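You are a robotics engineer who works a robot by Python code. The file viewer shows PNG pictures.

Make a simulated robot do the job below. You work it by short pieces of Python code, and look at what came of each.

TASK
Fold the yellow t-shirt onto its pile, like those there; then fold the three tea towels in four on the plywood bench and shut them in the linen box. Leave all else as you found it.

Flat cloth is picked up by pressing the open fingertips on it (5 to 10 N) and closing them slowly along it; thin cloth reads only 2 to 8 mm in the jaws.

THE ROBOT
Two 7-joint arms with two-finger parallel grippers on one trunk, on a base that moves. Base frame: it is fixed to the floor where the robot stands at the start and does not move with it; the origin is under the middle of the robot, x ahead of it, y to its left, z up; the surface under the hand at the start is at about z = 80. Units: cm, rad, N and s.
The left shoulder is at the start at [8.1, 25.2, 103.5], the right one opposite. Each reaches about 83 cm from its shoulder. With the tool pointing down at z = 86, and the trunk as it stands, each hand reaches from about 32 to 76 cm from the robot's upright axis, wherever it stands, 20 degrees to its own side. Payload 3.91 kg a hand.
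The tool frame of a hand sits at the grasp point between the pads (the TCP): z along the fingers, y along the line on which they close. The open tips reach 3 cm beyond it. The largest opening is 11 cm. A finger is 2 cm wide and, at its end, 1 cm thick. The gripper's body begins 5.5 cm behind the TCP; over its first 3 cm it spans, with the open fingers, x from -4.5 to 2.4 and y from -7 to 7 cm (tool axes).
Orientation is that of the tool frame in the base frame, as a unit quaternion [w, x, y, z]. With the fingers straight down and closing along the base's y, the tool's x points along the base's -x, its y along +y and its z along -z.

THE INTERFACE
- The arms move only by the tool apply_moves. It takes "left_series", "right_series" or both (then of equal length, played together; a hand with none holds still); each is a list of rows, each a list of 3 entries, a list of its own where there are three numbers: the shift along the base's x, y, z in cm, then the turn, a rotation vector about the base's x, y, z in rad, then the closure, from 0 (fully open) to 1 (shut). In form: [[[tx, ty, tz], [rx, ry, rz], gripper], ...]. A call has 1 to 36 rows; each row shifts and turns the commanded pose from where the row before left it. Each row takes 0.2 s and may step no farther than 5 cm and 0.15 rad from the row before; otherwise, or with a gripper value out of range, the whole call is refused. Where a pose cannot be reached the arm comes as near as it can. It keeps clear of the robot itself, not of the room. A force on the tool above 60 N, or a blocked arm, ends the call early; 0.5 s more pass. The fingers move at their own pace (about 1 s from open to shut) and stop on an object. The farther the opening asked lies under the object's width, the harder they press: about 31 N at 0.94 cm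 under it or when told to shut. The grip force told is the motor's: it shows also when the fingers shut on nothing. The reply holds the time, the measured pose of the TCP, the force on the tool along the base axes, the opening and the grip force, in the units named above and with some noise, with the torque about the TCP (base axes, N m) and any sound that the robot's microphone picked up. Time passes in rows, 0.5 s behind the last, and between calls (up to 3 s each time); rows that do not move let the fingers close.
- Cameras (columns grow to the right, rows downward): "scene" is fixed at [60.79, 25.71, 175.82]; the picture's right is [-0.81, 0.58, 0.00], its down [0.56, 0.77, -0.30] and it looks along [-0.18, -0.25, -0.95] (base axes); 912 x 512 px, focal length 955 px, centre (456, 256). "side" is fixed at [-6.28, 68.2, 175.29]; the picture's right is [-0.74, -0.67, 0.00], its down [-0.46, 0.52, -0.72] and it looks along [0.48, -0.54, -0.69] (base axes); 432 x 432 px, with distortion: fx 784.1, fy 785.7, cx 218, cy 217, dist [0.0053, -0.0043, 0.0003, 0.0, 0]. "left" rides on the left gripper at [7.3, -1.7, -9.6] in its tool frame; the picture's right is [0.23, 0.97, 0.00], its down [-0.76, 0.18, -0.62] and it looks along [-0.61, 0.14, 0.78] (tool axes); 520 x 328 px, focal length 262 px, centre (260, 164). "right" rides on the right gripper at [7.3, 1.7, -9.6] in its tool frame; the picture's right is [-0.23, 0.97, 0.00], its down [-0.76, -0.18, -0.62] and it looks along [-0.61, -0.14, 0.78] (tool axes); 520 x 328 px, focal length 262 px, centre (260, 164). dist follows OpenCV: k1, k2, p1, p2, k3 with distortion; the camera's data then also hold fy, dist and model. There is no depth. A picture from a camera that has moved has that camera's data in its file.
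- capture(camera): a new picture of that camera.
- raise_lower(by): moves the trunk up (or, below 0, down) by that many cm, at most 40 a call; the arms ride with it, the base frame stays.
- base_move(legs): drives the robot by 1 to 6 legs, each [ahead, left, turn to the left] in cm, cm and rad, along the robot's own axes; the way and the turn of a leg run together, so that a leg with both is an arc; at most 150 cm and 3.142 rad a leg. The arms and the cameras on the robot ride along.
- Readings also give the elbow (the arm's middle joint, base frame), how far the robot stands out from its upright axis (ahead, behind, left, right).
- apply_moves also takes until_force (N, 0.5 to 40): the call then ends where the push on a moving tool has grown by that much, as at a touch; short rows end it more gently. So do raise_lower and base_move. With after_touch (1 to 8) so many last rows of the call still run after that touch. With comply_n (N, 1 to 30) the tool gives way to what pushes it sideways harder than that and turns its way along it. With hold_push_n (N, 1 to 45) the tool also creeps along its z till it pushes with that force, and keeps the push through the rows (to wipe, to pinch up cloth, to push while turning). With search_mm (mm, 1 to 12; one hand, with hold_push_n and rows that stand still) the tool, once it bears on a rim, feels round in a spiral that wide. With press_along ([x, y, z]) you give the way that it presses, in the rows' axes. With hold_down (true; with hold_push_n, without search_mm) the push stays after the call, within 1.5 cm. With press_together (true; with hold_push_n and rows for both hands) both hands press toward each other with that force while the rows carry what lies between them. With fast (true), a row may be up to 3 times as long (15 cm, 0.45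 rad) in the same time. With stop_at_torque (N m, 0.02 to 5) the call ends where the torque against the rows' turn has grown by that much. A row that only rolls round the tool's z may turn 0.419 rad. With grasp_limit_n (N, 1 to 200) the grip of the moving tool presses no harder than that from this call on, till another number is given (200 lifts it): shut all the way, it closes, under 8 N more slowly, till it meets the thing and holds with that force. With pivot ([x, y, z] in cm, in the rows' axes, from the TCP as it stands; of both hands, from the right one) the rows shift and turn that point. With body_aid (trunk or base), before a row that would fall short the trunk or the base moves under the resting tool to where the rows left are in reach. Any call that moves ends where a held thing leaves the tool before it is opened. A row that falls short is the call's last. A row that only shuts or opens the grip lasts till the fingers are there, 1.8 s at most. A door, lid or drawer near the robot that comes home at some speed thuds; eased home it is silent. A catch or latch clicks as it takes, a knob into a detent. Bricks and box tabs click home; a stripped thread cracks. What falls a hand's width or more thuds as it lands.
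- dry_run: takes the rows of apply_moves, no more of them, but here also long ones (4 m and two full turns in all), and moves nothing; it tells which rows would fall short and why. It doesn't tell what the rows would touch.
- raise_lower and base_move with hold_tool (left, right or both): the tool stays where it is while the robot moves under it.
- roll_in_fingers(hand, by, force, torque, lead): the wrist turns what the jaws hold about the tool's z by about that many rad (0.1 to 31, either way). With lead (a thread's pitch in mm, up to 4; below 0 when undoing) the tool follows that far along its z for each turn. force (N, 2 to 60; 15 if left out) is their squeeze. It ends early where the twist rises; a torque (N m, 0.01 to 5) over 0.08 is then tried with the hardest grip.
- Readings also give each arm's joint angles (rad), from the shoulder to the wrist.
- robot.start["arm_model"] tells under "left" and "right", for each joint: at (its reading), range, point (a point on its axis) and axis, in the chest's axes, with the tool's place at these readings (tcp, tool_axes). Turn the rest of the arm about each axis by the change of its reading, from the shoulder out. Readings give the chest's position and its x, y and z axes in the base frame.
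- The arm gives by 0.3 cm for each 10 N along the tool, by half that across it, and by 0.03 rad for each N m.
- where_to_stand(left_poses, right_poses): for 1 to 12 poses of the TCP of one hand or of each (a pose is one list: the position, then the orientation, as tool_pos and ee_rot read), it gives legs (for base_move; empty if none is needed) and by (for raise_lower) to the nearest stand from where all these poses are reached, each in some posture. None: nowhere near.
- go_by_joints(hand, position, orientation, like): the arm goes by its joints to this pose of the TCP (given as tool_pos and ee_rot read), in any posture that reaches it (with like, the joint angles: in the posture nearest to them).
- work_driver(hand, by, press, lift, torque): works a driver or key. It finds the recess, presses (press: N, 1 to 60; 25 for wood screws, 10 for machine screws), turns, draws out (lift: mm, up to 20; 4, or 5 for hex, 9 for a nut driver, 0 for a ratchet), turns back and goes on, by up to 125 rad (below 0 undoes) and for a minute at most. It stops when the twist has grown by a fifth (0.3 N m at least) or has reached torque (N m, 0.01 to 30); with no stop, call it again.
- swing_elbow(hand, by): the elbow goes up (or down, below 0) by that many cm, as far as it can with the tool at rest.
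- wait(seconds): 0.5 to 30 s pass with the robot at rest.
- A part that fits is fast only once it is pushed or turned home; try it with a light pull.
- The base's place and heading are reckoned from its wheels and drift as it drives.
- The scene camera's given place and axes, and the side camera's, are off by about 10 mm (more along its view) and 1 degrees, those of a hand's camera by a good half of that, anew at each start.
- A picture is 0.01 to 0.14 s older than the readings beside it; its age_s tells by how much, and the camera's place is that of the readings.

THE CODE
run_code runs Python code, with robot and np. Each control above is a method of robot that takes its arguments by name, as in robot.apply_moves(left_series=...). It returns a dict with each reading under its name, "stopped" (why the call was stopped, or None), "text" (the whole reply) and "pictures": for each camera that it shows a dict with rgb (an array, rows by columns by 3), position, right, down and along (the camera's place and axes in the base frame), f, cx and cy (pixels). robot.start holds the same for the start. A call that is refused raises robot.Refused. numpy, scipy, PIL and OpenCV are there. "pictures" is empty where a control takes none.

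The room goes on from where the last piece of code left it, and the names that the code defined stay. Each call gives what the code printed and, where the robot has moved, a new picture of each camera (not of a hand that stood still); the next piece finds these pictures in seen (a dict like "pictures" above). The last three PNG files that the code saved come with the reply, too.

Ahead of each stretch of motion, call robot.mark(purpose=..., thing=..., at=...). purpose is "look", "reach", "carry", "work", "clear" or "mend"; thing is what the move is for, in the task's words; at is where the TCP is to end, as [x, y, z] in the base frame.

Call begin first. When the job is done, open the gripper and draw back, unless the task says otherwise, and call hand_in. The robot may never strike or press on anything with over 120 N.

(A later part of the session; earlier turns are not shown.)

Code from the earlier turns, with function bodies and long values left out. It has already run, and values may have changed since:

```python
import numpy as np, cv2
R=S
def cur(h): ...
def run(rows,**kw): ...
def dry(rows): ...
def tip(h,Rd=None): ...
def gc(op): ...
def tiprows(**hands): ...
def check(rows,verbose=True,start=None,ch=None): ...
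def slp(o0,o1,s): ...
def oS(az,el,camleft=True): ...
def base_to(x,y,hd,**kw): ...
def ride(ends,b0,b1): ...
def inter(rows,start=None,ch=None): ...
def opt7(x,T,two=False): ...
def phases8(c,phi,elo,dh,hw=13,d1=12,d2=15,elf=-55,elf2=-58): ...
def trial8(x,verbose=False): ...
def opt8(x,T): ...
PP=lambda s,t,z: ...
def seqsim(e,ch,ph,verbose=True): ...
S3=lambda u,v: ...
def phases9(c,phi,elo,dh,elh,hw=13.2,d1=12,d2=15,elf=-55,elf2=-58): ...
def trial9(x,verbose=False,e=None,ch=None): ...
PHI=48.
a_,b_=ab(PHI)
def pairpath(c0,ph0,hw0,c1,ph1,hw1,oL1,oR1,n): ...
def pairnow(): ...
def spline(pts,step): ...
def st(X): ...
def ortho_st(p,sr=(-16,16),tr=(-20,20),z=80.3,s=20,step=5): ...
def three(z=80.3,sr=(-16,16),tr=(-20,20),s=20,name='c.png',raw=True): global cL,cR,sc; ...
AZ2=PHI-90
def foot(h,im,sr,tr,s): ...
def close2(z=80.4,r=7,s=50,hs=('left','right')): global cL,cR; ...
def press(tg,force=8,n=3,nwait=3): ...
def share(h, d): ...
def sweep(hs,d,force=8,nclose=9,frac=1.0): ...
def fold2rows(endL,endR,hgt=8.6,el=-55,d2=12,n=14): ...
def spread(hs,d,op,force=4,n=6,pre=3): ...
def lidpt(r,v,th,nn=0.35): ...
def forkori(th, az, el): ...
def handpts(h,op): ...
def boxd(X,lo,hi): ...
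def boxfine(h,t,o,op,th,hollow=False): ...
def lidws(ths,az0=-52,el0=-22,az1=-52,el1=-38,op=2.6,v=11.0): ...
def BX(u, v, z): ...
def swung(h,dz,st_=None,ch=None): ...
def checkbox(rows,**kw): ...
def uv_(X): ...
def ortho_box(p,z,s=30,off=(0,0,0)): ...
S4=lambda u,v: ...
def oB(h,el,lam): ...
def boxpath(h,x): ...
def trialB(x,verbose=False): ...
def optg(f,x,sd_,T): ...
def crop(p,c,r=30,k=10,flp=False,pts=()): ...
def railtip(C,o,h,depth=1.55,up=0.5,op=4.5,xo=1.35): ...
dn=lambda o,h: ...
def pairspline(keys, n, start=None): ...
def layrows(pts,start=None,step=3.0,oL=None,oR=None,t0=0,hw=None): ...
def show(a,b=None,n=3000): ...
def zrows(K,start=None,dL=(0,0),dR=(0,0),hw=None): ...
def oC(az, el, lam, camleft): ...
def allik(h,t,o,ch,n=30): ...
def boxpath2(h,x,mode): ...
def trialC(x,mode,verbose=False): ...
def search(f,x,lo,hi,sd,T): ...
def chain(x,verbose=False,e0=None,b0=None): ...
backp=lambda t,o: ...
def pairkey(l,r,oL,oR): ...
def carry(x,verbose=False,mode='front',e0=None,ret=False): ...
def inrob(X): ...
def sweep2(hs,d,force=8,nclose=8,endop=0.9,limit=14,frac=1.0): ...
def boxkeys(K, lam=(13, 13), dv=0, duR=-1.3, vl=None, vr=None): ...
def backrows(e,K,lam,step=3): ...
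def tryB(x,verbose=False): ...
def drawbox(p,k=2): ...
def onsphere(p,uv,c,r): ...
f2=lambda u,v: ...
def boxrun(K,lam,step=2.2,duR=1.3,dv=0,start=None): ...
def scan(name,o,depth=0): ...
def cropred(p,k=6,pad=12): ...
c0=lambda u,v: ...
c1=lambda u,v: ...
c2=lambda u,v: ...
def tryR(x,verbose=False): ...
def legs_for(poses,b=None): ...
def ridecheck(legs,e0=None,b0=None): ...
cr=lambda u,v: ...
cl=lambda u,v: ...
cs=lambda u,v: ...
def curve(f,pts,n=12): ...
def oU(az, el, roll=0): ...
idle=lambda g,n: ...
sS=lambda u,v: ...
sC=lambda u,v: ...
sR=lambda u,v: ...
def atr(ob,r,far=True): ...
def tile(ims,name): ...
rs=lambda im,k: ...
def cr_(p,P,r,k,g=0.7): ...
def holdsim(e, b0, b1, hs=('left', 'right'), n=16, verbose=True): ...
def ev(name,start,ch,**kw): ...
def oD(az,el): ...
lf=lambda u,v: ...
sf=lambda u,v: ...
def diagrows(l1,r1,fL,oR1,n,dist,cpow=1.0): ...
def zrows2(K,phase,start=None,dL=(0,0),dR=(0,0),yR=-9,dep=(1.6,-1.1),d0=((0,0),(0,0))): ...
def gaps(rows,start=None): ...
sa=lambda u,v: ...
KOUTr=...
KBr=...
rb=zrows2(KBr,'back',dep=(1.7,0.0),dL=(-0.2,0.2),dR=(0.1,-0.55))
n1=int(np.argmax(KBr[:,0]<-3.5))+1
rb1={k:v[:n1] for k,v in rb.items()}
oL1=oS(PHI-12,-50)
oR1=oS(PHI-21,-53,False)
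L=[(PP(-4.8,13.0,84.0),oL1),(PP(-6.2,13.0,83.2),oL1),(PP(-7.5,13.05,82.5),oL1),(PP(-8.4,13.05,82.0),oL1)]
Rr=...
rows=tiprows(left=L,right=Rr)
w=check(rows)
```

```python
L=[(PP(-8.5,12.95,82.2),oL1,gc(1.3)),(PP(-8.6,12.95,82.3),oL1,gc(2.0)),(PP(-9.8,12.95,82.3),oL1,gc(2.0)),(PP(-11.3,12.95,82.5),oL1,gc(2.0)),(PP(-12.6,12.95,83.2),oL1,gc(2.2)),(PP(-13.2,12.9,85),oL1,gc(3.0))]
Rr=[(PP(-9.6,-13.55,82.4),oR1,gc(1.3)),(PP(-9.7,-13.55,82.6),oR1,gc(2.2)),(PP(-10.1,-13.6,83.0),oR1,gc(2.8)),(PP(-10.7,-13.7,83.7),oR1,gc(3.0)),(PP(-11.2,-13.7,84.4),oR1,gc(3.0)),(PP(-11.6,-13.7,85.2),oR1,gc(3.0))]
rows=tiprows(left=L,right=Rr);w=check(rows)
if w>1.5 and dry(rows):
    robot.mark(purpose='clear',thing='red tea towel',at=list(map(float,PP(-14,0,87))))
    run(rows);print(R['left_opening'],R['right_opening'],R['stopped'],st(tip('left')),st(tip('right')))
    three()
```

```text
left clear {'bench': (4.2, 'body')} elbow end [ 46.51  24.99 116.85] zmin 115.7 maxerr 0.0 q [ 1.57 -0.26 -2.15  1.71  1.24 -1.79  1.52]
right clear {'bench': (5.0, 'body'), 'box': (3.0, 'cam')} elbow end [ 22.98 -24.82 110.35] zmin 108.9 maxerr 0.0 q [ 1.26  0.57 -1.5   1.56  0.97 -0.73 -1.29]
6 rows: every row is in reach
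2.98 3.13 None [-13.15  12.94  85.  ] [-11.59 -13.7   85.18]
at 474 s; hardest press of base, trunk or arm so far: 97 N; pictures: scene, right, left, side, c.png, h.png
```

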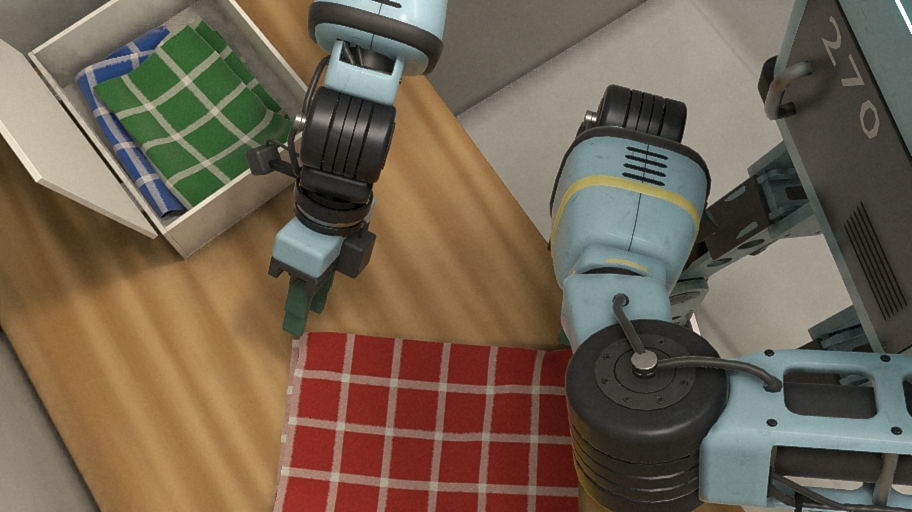

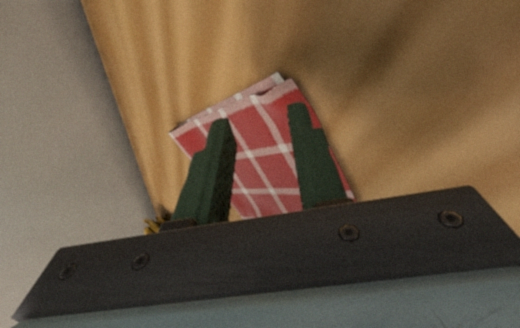

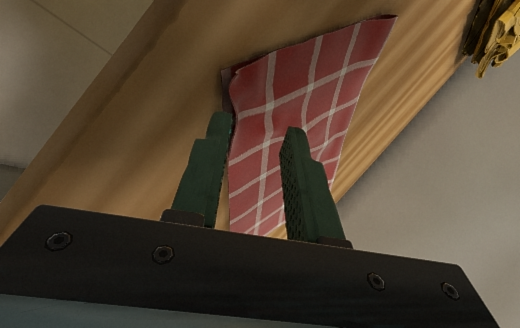

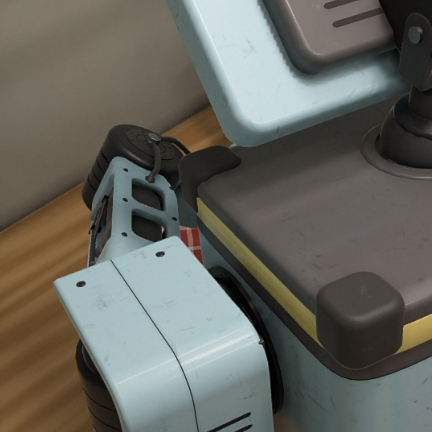

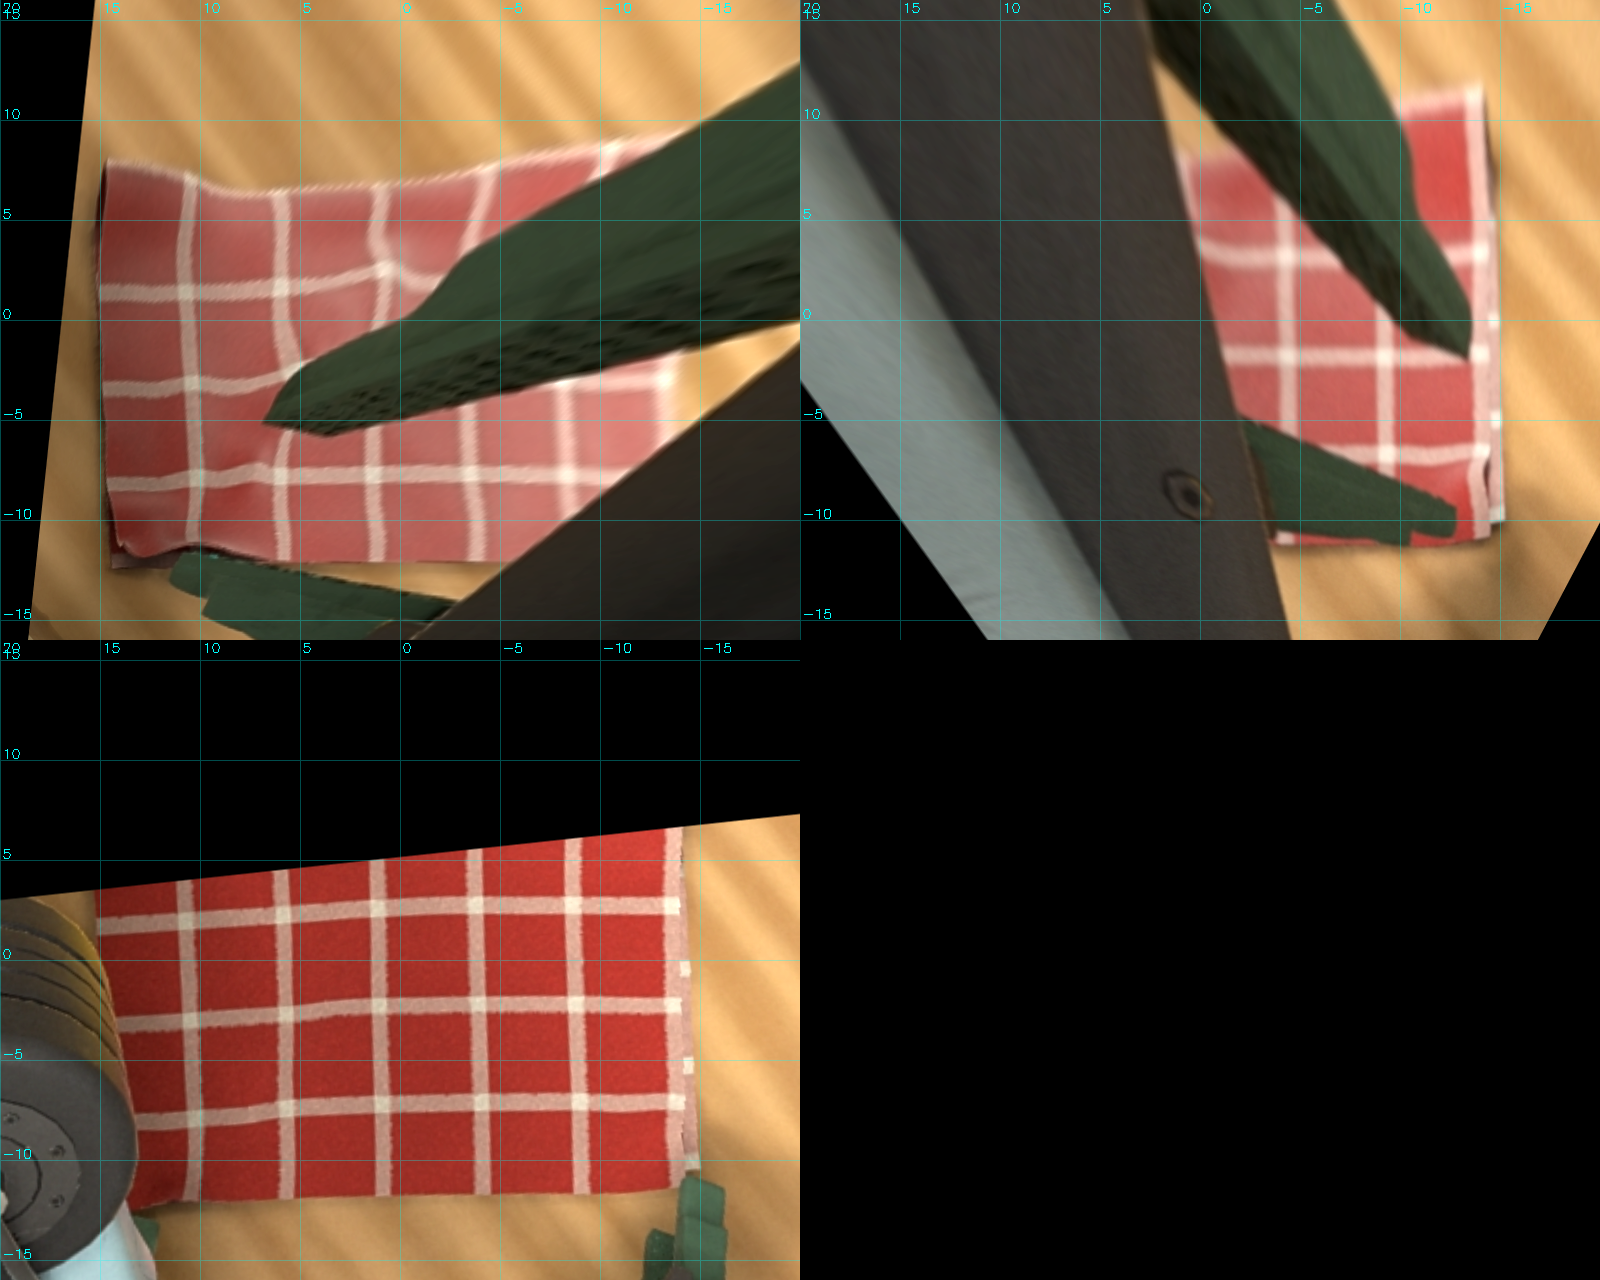

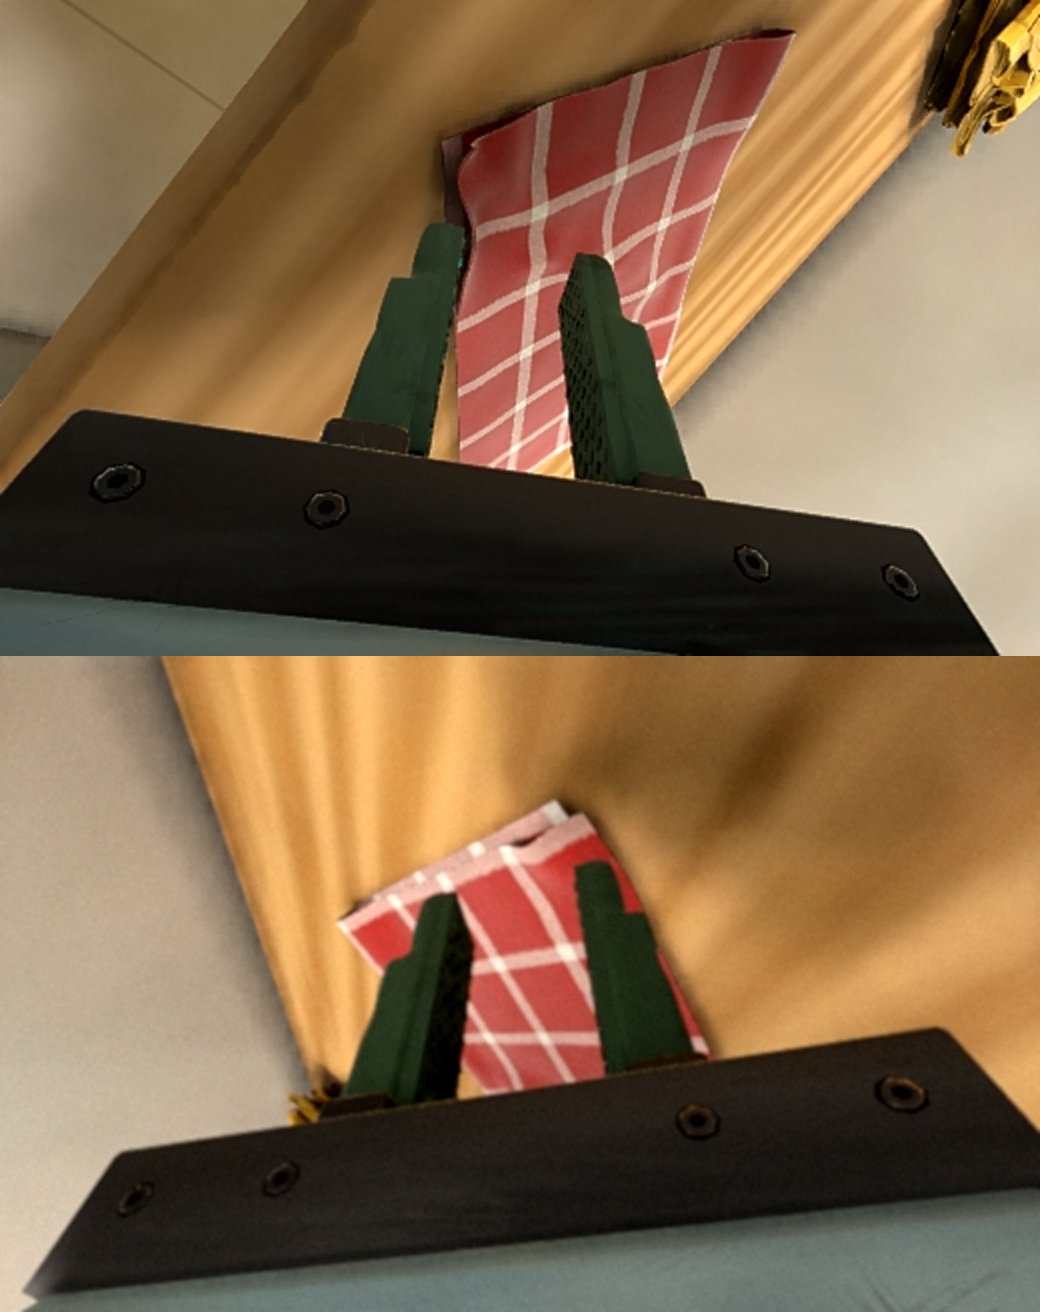

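```python
SL,SR=5.3,-8.5
ST2=np.array([15.5,21.0,-.42]);b0=np.array(R['robot x, y, heading'])
backp=lambda t,o:ride({'h':(np.array(t),o,0)},ST2,b0)['h'][:2]
(tl,ol),(tr_,or_)=backp(PP(SL,-12.7,84.2),oS(AZ2,-92.5)),backp(PP(SR,-13.0,84.2),oS(AZ2,-92.5,False))
k0=pairkey(tip('left'),tip('right'),cur('left')[1],cur('right')[1]);k2=pairkey(tl,tr_,ol,or_)
k1=((k0[0]+k2[0])/2*[1,1,0]+[0,0,90],(k0[1]+k2[1])/2,10.6,slp(k0[3],ol,.5),slp(k0[4],or_,.5))
Lp,Rp=pairspline([k1,k2],16,start=k0)
gs=np.linspace(3.1,4.4,len(Lp))
r2=tiprows(left=[(p,o,gc(g)) for (p,o),g in zip(Lp,gs)],right=[(p,o,gc(g)) for (p,o),g in zip(Rp,gs)])
mx=max(np.linalg.norm(r[1]) for v in r2.values() for r in v);print(mx,st(tl),st(tr_))
w=check(r2);inter(r2);ridecheck(legs_for([ST2]),check.ends)
if mx<0.149 and w>1.5 and dry(r2):
    robot.mark(purpose='reach',thing='red tea towel',at=list(map(float,PP(SR,-13.0,87))))
    run(r2);print(R['stopped'])
    if not R['stopped']:
        base_to(*ST2);print(R['stopped'],R['robot x, y, heading'],st(tip('left')),st(tip('right')),R['left_joint angles'],R['right_joint angles'])
        close2()
```

```text
0.14076540803762835 [ 6.95 -5.99 84.2 ] [-6.8  -7.17 84.2 ]
left clear {} elbow end [ 54.33  40.26 119.7 ] zmin 117.9 maxerr 0.0 q [ 1.66  0.26 -2.02  1.1   1.72 -1.14 -1.06]
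right clear {'box': (4.7, 'cam')} elbow end [ 32.99 -11.13 110.89] zmin 110.9 maxerr 0.0 q [ 1.34  0.07 -1.43  1.07  1.18 -1.47 -0.27]
arm-arm: fore-fore 13.8 fore-hand 13.8 hand-hand 13.8
ride end [15.5  21.   -0.42] {'lbody/back': 8.5} {'left': array([70.6, 10.6, 87.2]), 'right': array([61.6,  0.1, 87.2])}
16 rows: every row is in reach
None
None [15.42, 20.72, -0.419] [  5.39 -12.58  84.22] [ -8.49 -12.92  84.27] [1.656, 0.262, -2.005, 1.105, 1.702, -1.148, -1.051] [1.325, 0.07, -1.408, 1.077, 1.159, -1.48, -0.271]
at 479 s; hardest press of base, trunk or arm so far: 97 N; pictures: scene, right, left, side, c.png, h.png
```

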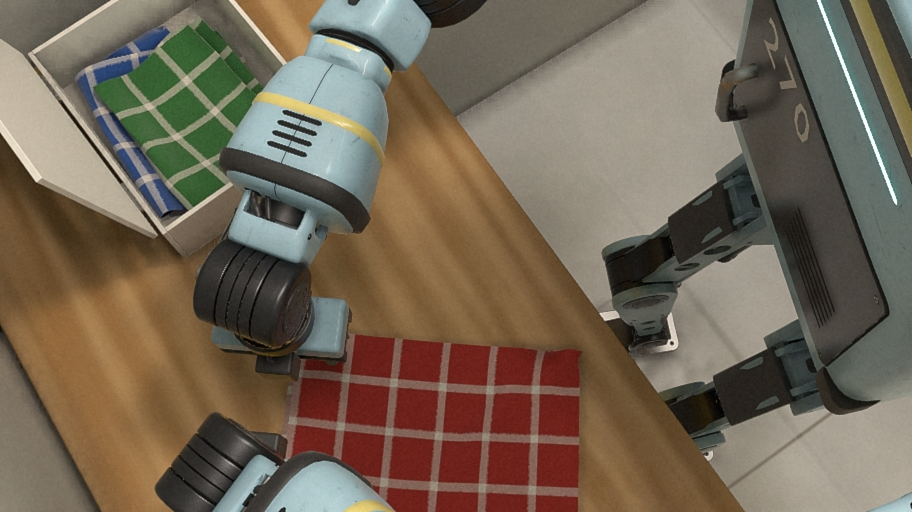

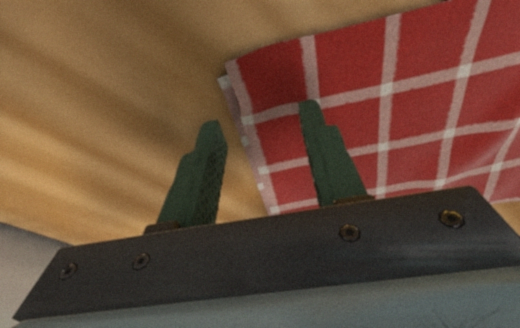

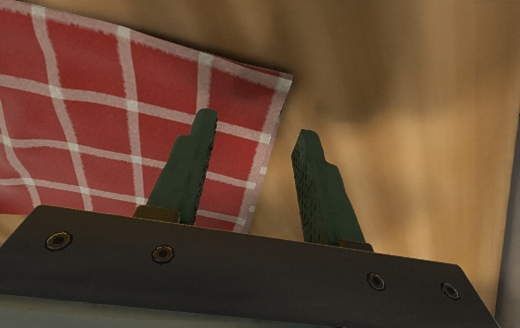

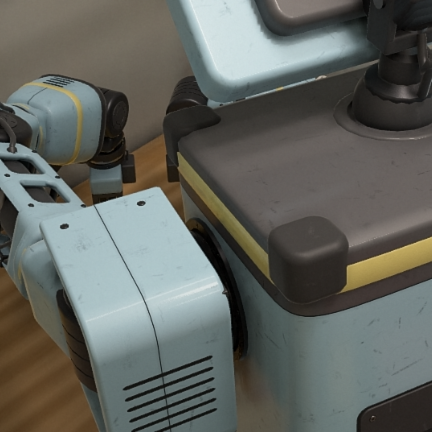

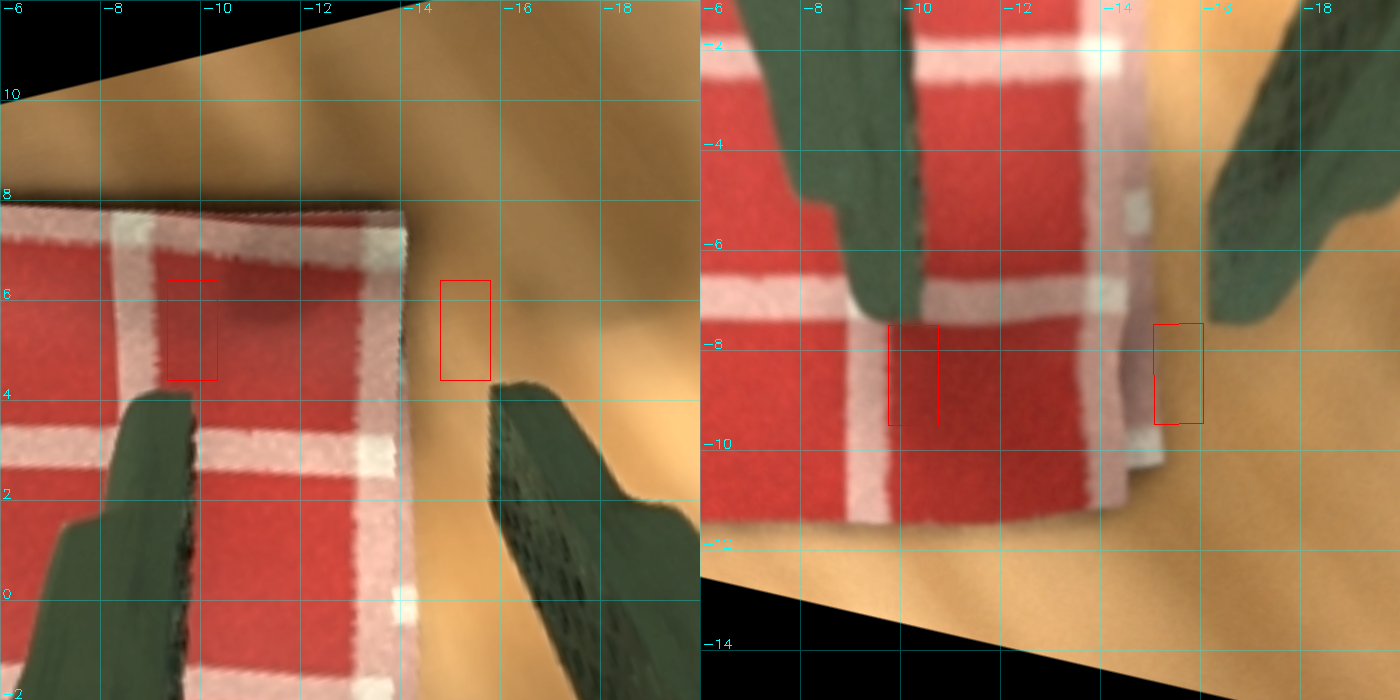

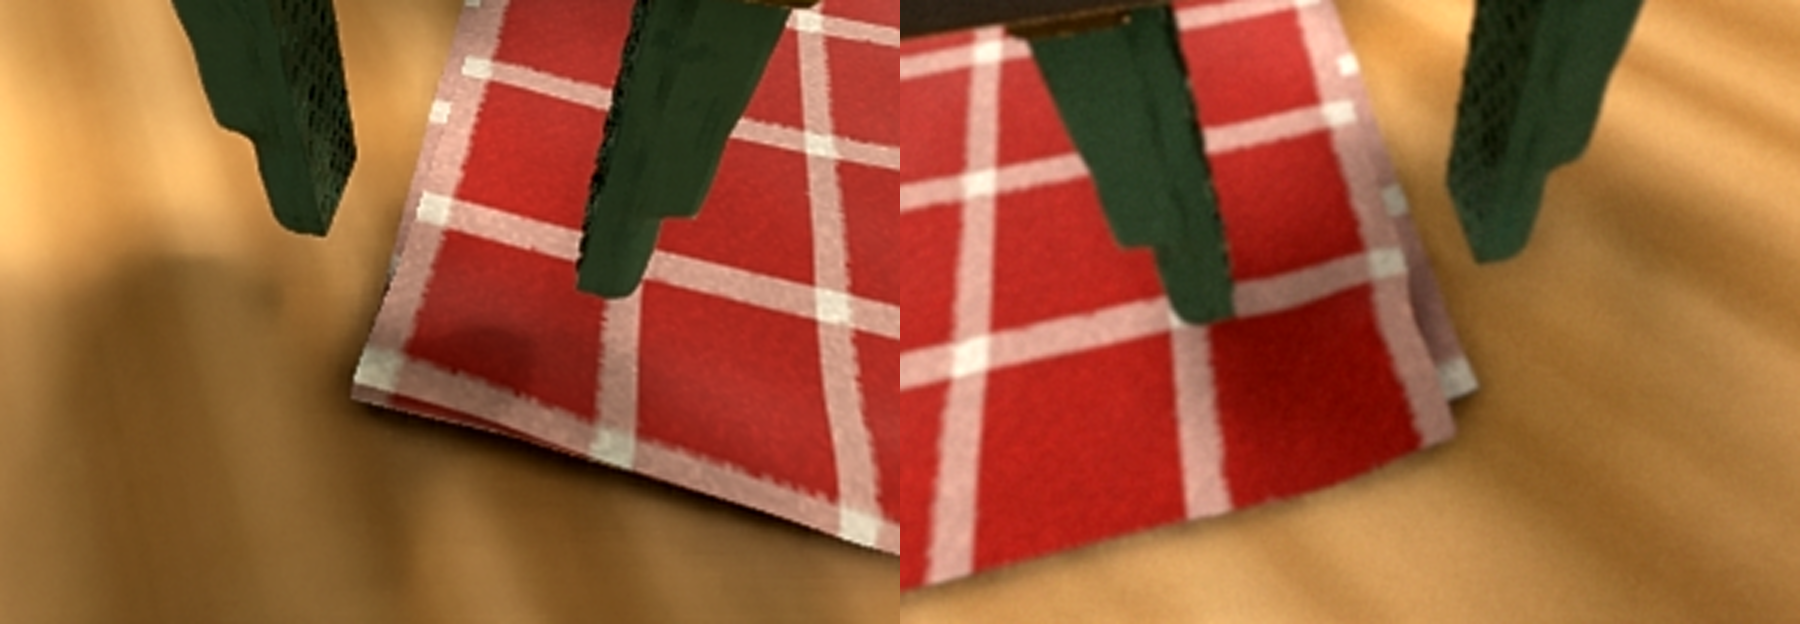

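```python
tq0={h:np.array(R[h+'_wrist_torque']) for h in('left','right')};f0={h:np.array(R[h+'_force']) for h in tq0}
SL,SR=5.2,-8.45
robot.mark(purpose='reach',thing='red tea towel',at=list(map(float,PP(SR,-13.4,83.5))))
press({'left':(PP(SL,-12.2,81.3),oS(AZ2,-93),4.4),'right':(PP(SR,-13.4,81.6),oS(AZ2,-93,False),4.4)},n=3,nwait=4)
print(R['stopped'],R['left_joint angles'])
for h in tq0: print(h,st(tip(h)),share(h,b_))
close2()
```

```text
None [1.557, 0.227, -1.995, 1.004, 1.672, -1.103, -1.093]
left [  5.14 -12.25  79.79] (-1.9, array([-1.2,  0.5, 11.3]))
right [ -8.41 -13.47  80.34] (-1.37, array([-1.6, -2. , 11.6]))
at 481 s; hardest press of base, trunk or arm so far: 97 N; pictures: scene, right, left, side, c.png, h.png
```

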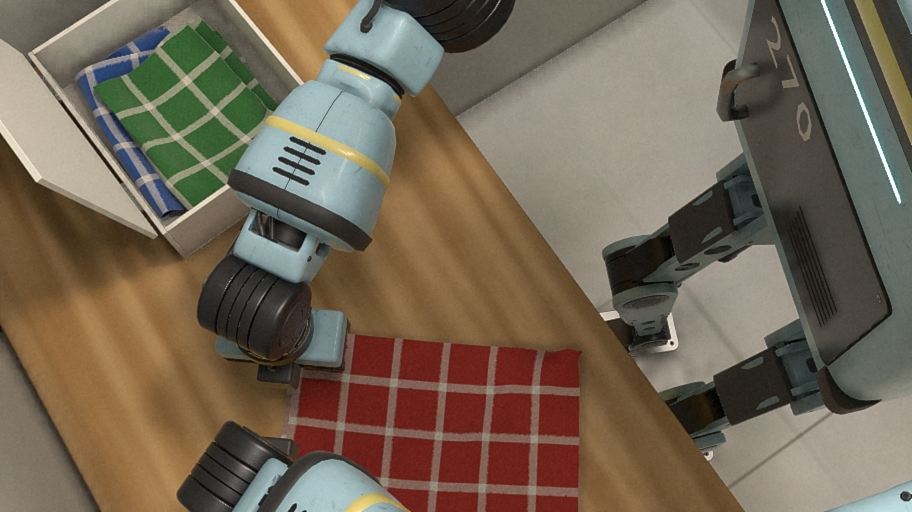

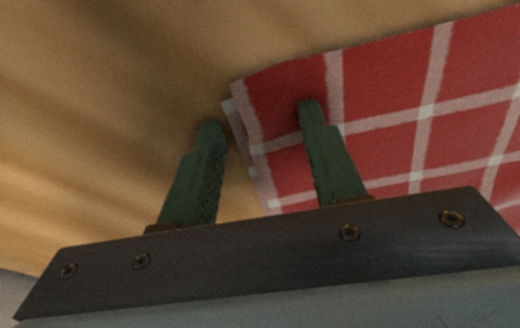

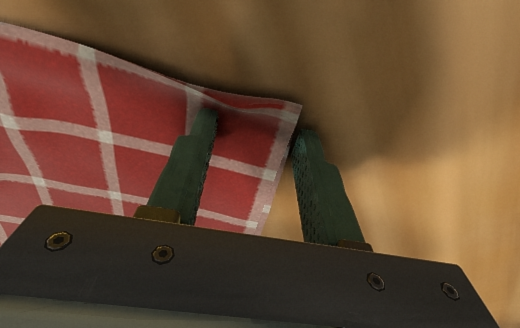

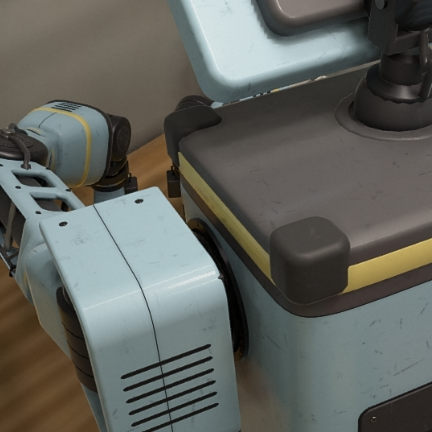

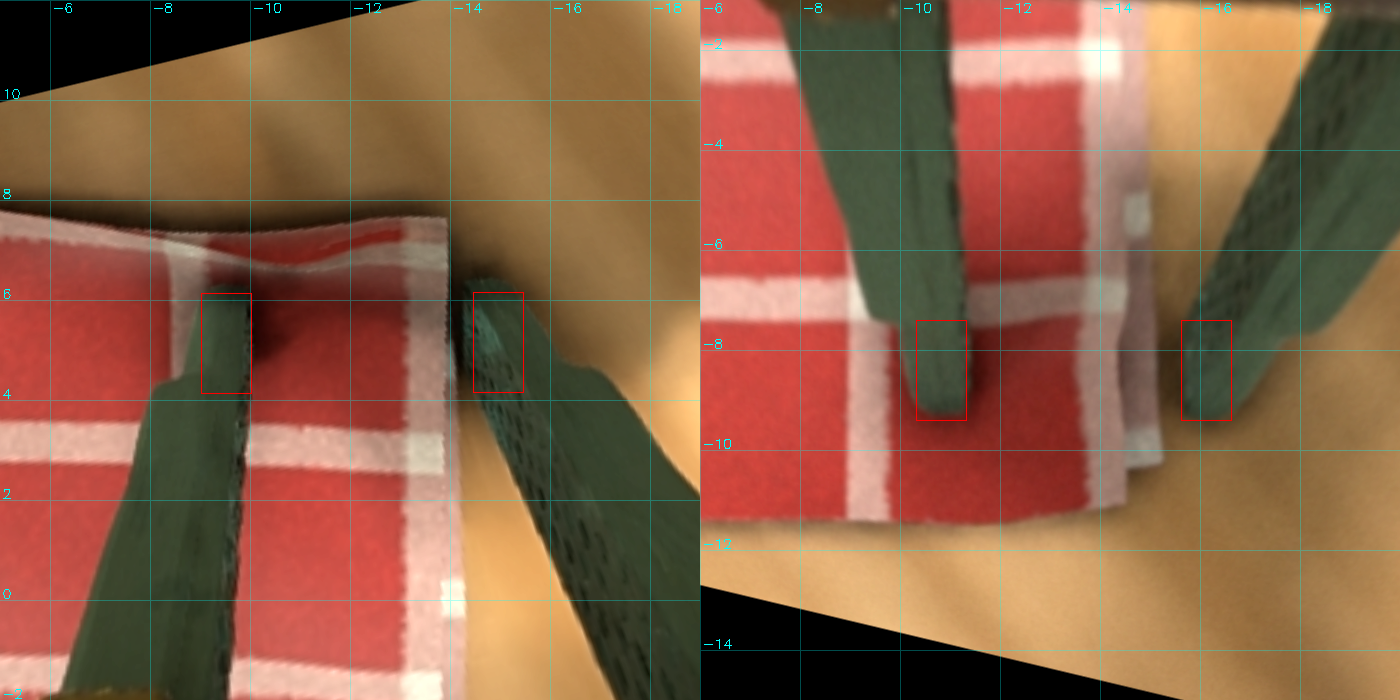

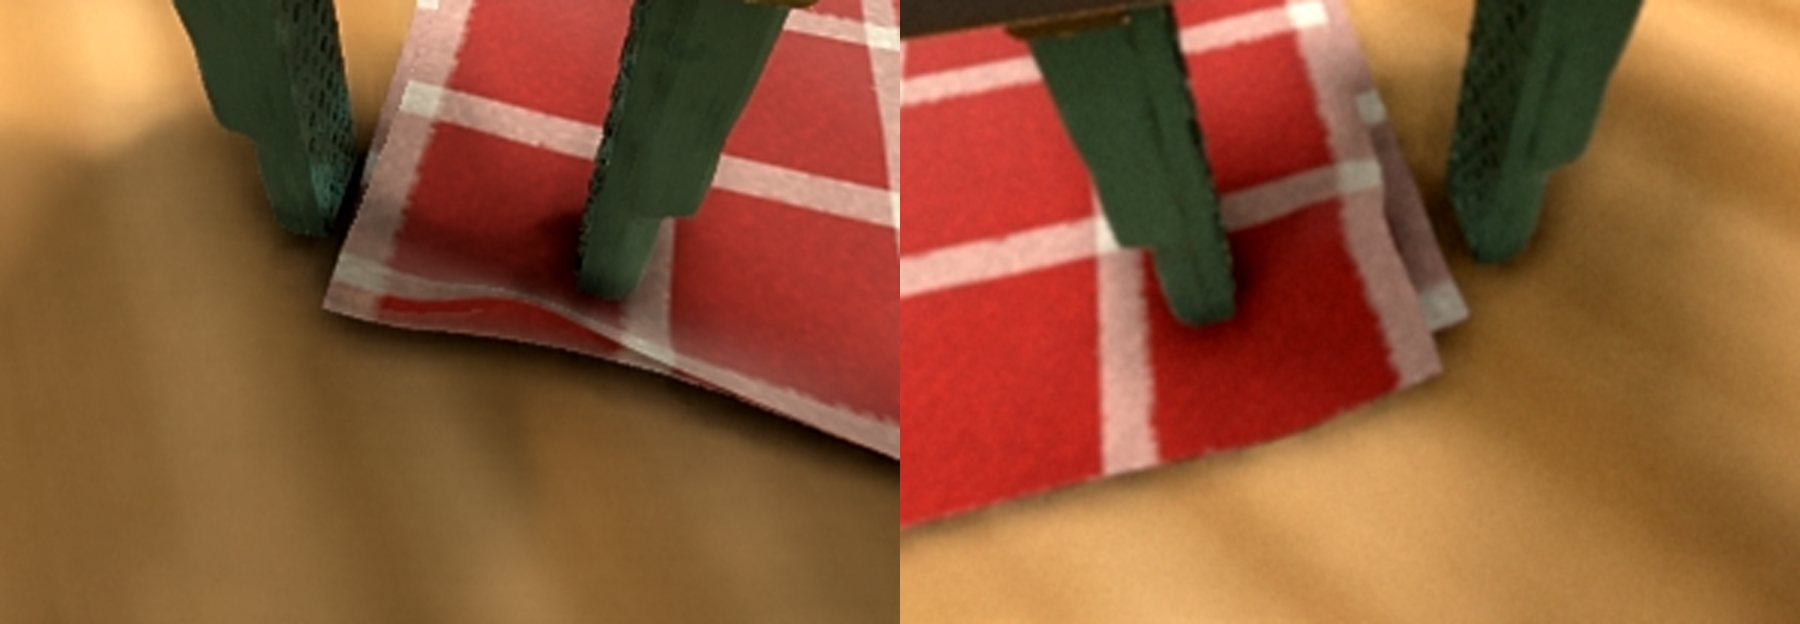

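```python
sweep(['left','right'],b_)
print(R['stopped'],R['left_opening'],R['right_opening'],R['left_grasp_force'],R['right_grasp_force'],st(tip('left')),st(tip('right')))
close2()
```

```text
None 1.15 0.34 12.3 18.6 [  5.14 -10.52  79.84] [ -8.35 -11.81  80.39]
at 483 s; hardest press of base, trunk or arm so far: 97 N; pictures: scene, right, left, side, c.png, h.png
```

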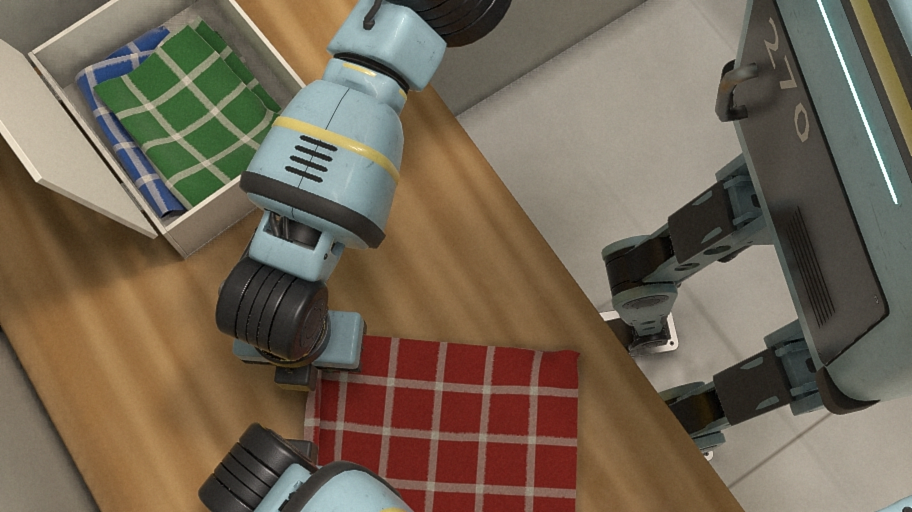

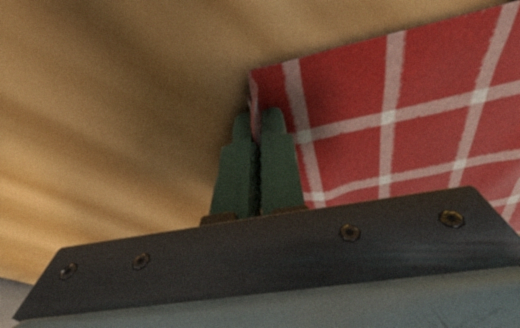

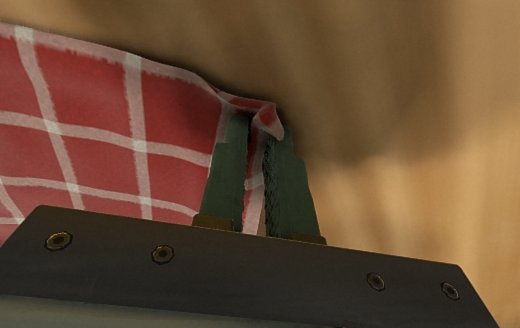

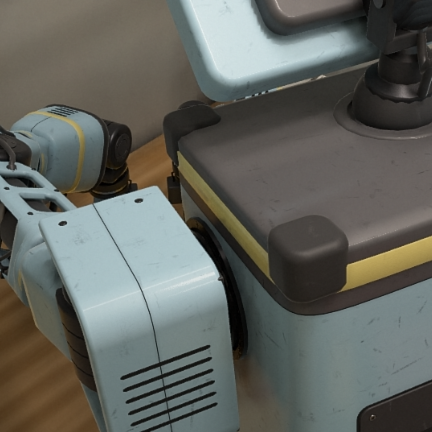

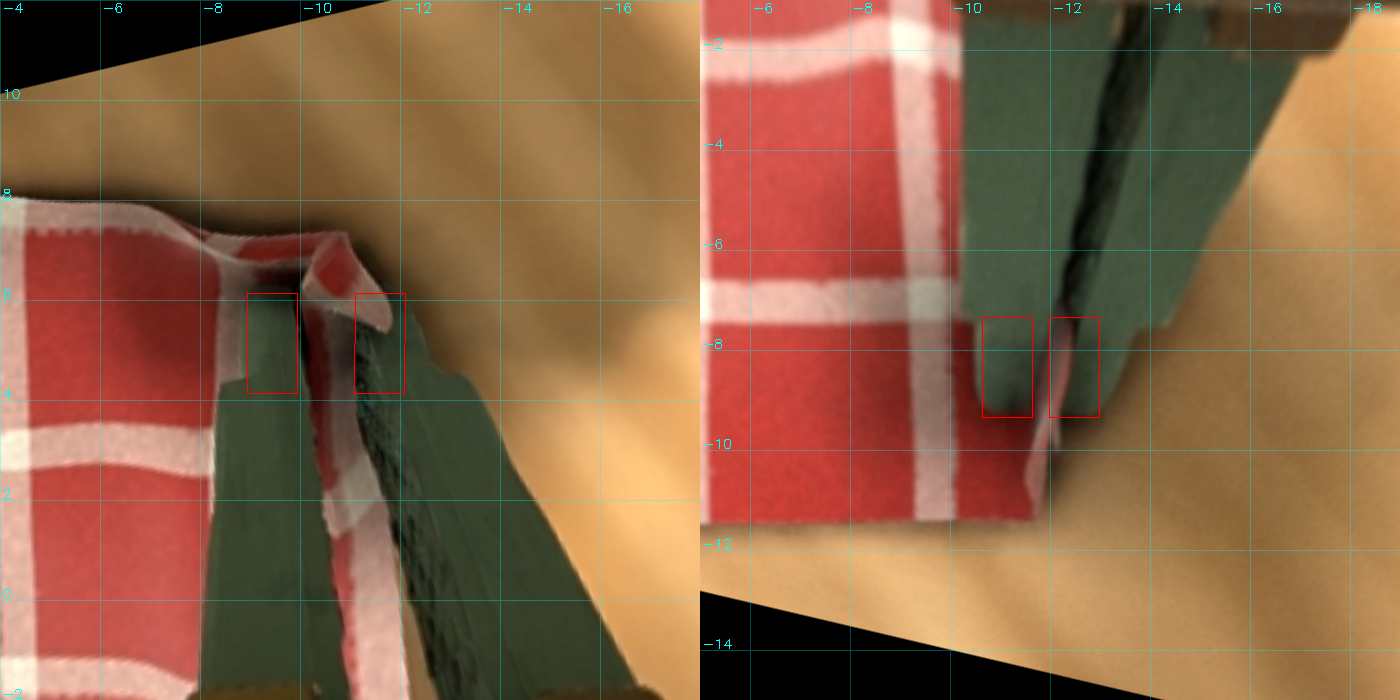

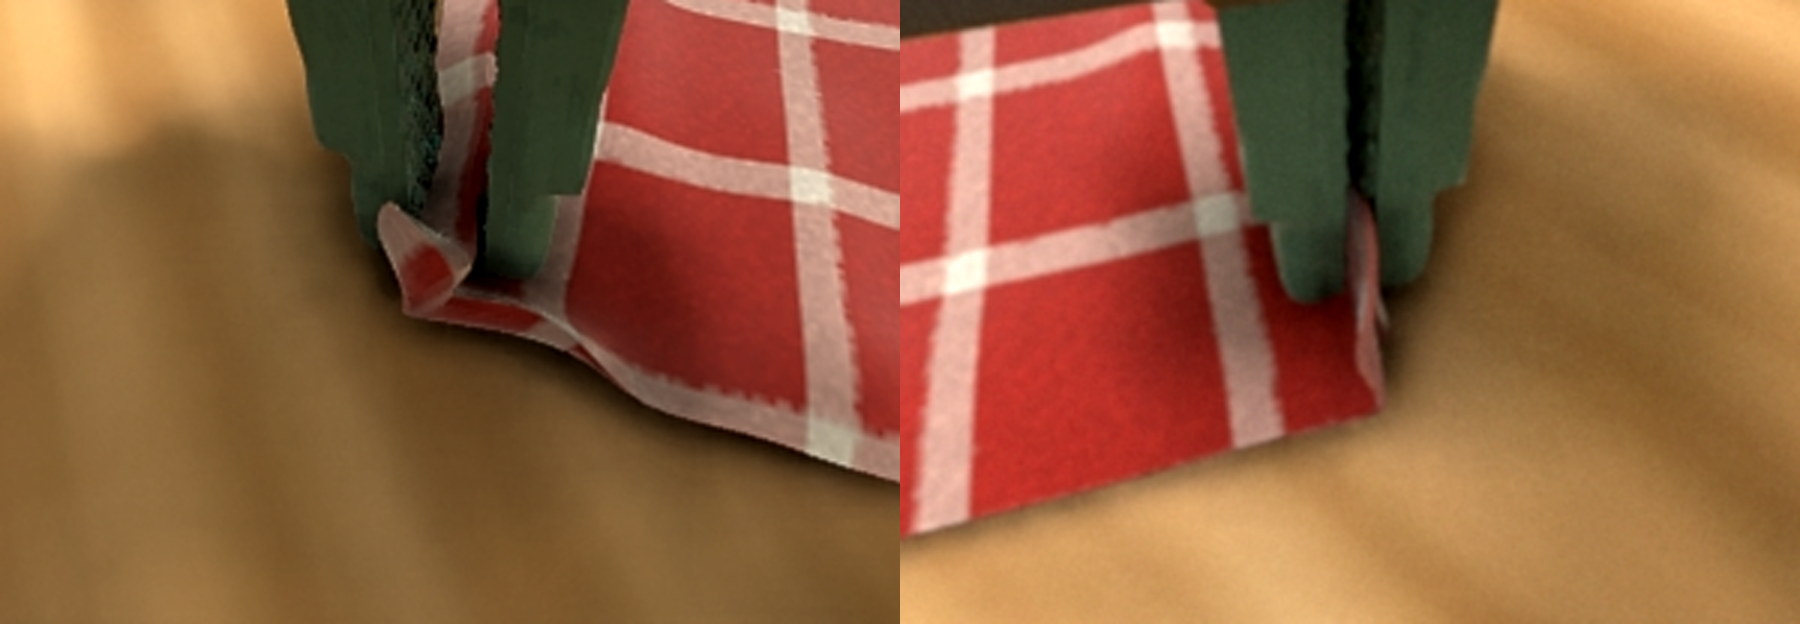

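```python
rows={h+'_series':[[[0,0,.2],[0,0,0],1.0],[[0,0,.15],[0,0,0],1.0],[[0,0,0],[0,0,0],1.0]] for h in('left','right')}
robot.mark(purpose='work',thing='red tea towel',at=list(map(float,PP(SR,12,85.5))))
run(rows,grasp_limit_n=20)
print(R['stopped'],R['left_opening'],R['right_opening'],R['left_grasp_force'],R['right_grasp_force'],st(tip('left')),st(tip('right')),R['left_force'],R['right_force'])
close2()
```

```text
None 0.99 0.34 18.0 18.3 [  5.19 -10.41  79.95] [ -8.4  -11.67  80.38] [-0.1, -0.6, 1.7] [1.2, 0.4, 2.4]
at 485 s; hardest press of base, trunk or arm so far: 97 N; pictures: scene, side, c.png, h.png
```

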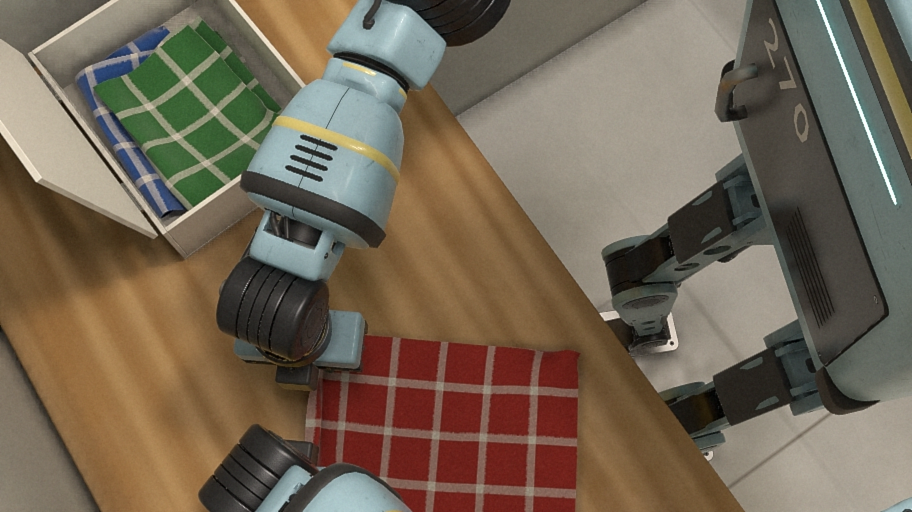

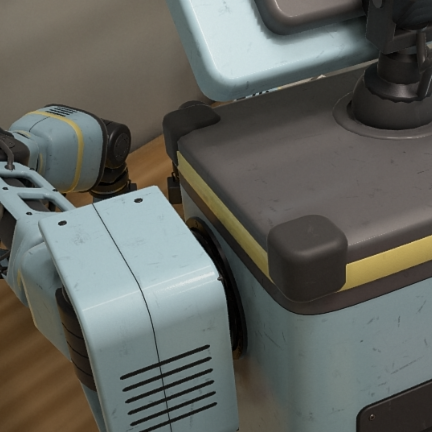

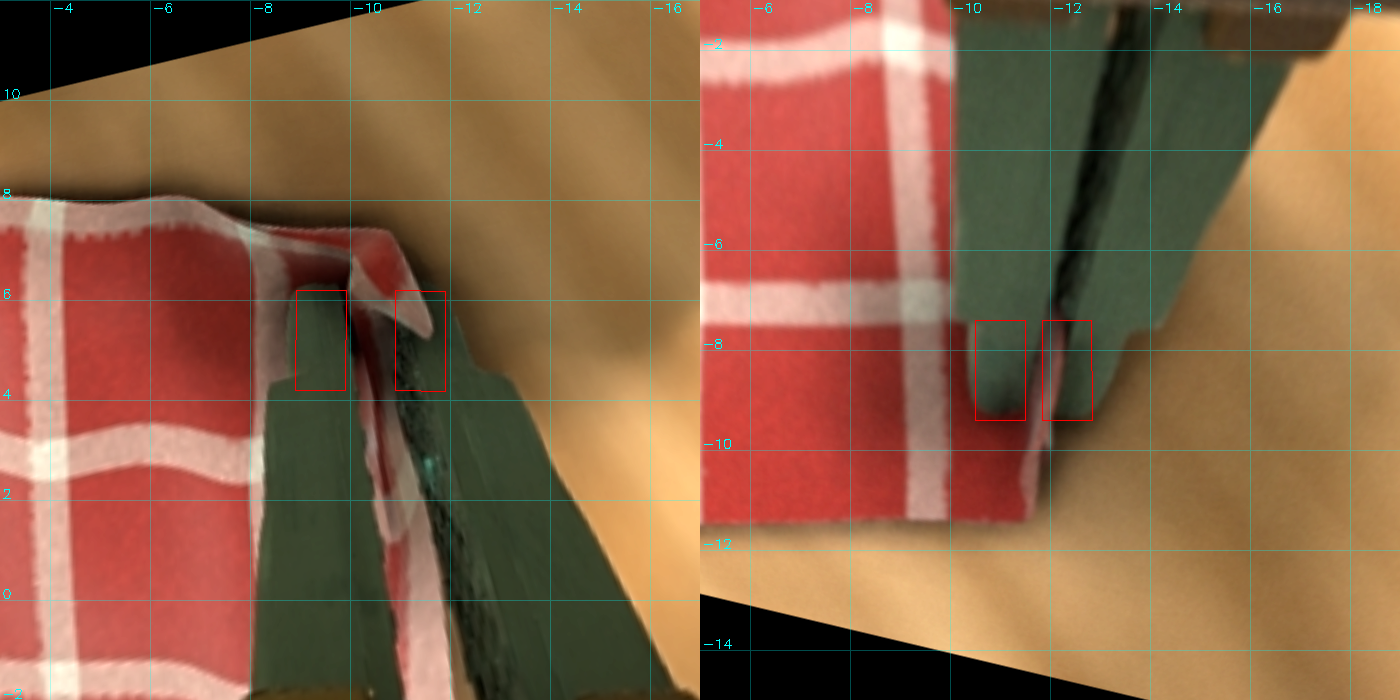

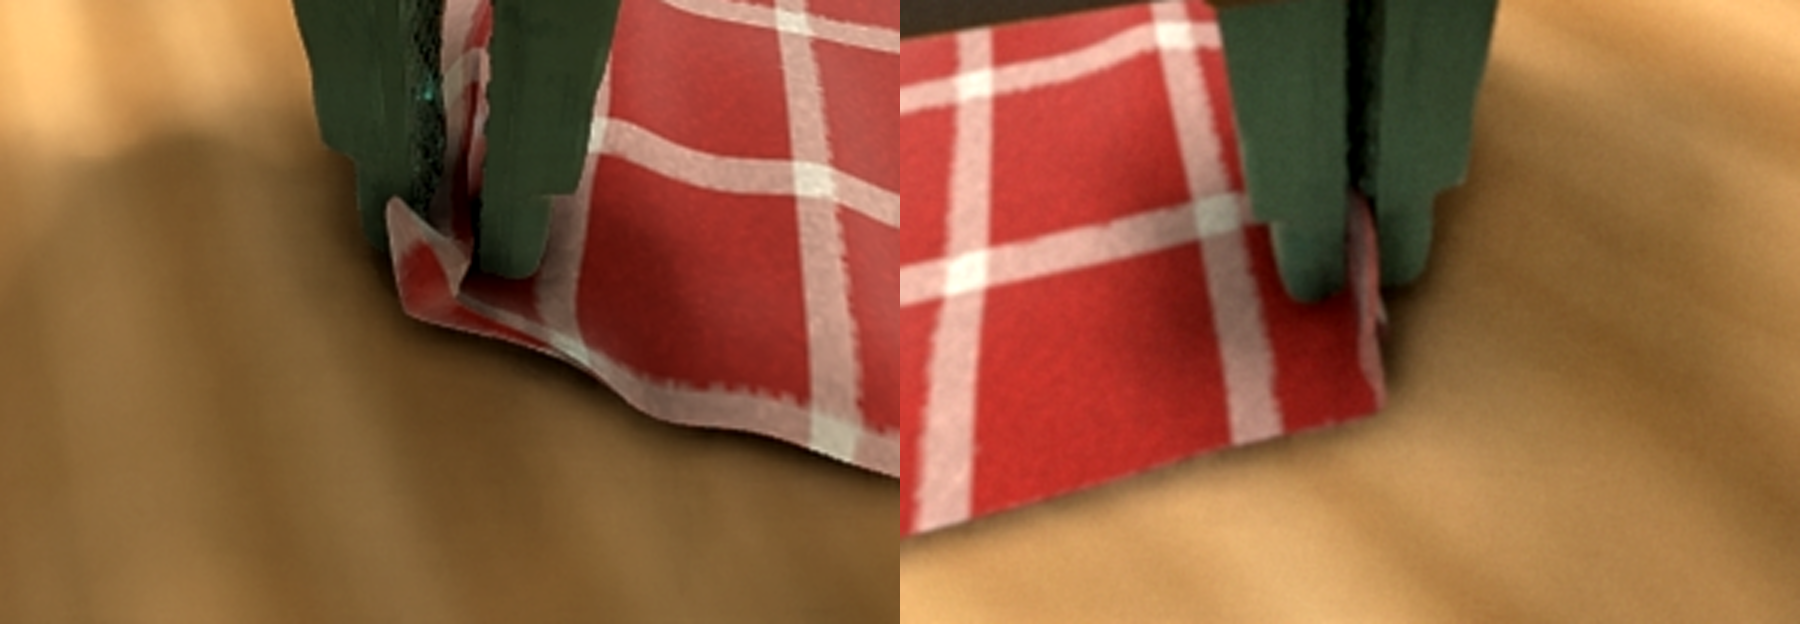

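```python
rows=fold2rows((4.3,8.4,84.0),(-9.3,8.7,84.2));w=check(rows);inter(rows)
if w>1.5 and dry(rows):
    run(rows);print(R['left_opening'],R['right_opening'],R['left_grasp_force'],R['right_grasp_force'],R['stopped'],st(tip('left')),st(tip('right')),R['left_joint angles'],R['right_joint angles'])
    three(z=80.5,sr=(-17,13),tr=(-8,20),s=24)
```

```text
left clear {} elbow end [ 58.59  52.88 116.42] zmin 116.4 maxerr 0.0 q [ 1.52  0.77 -2.26  2.35  0.15 -1.32  0.37]
right clear {} elbow end [ 33.85 -10.22 105.88] zmin 105.9 maxerr 0.0 q [ 1.2  -0.04 -1.9   1.91  0.42 -1.85  0.54]
arm-arm: fore-fore 13.6 fore-hand 13.5 hand-hand 13.5
14 rows: every row is in reach
0.93 0.34 19.0 18.0 None [ 4.23  8.46 83.89] [-9.31  8.77 84.1 ] [1.454, 0.803, -2.178, 2.353, 0.152, -1.325, 0.304] [1.183, -0.033, -1.894, 1.913, 0.401, -1.854, 0.532]
at 488 s; hardest press of base, trunk or arm so far: 97 N; pictures: scene, right, left, side, c.png, h.png
```

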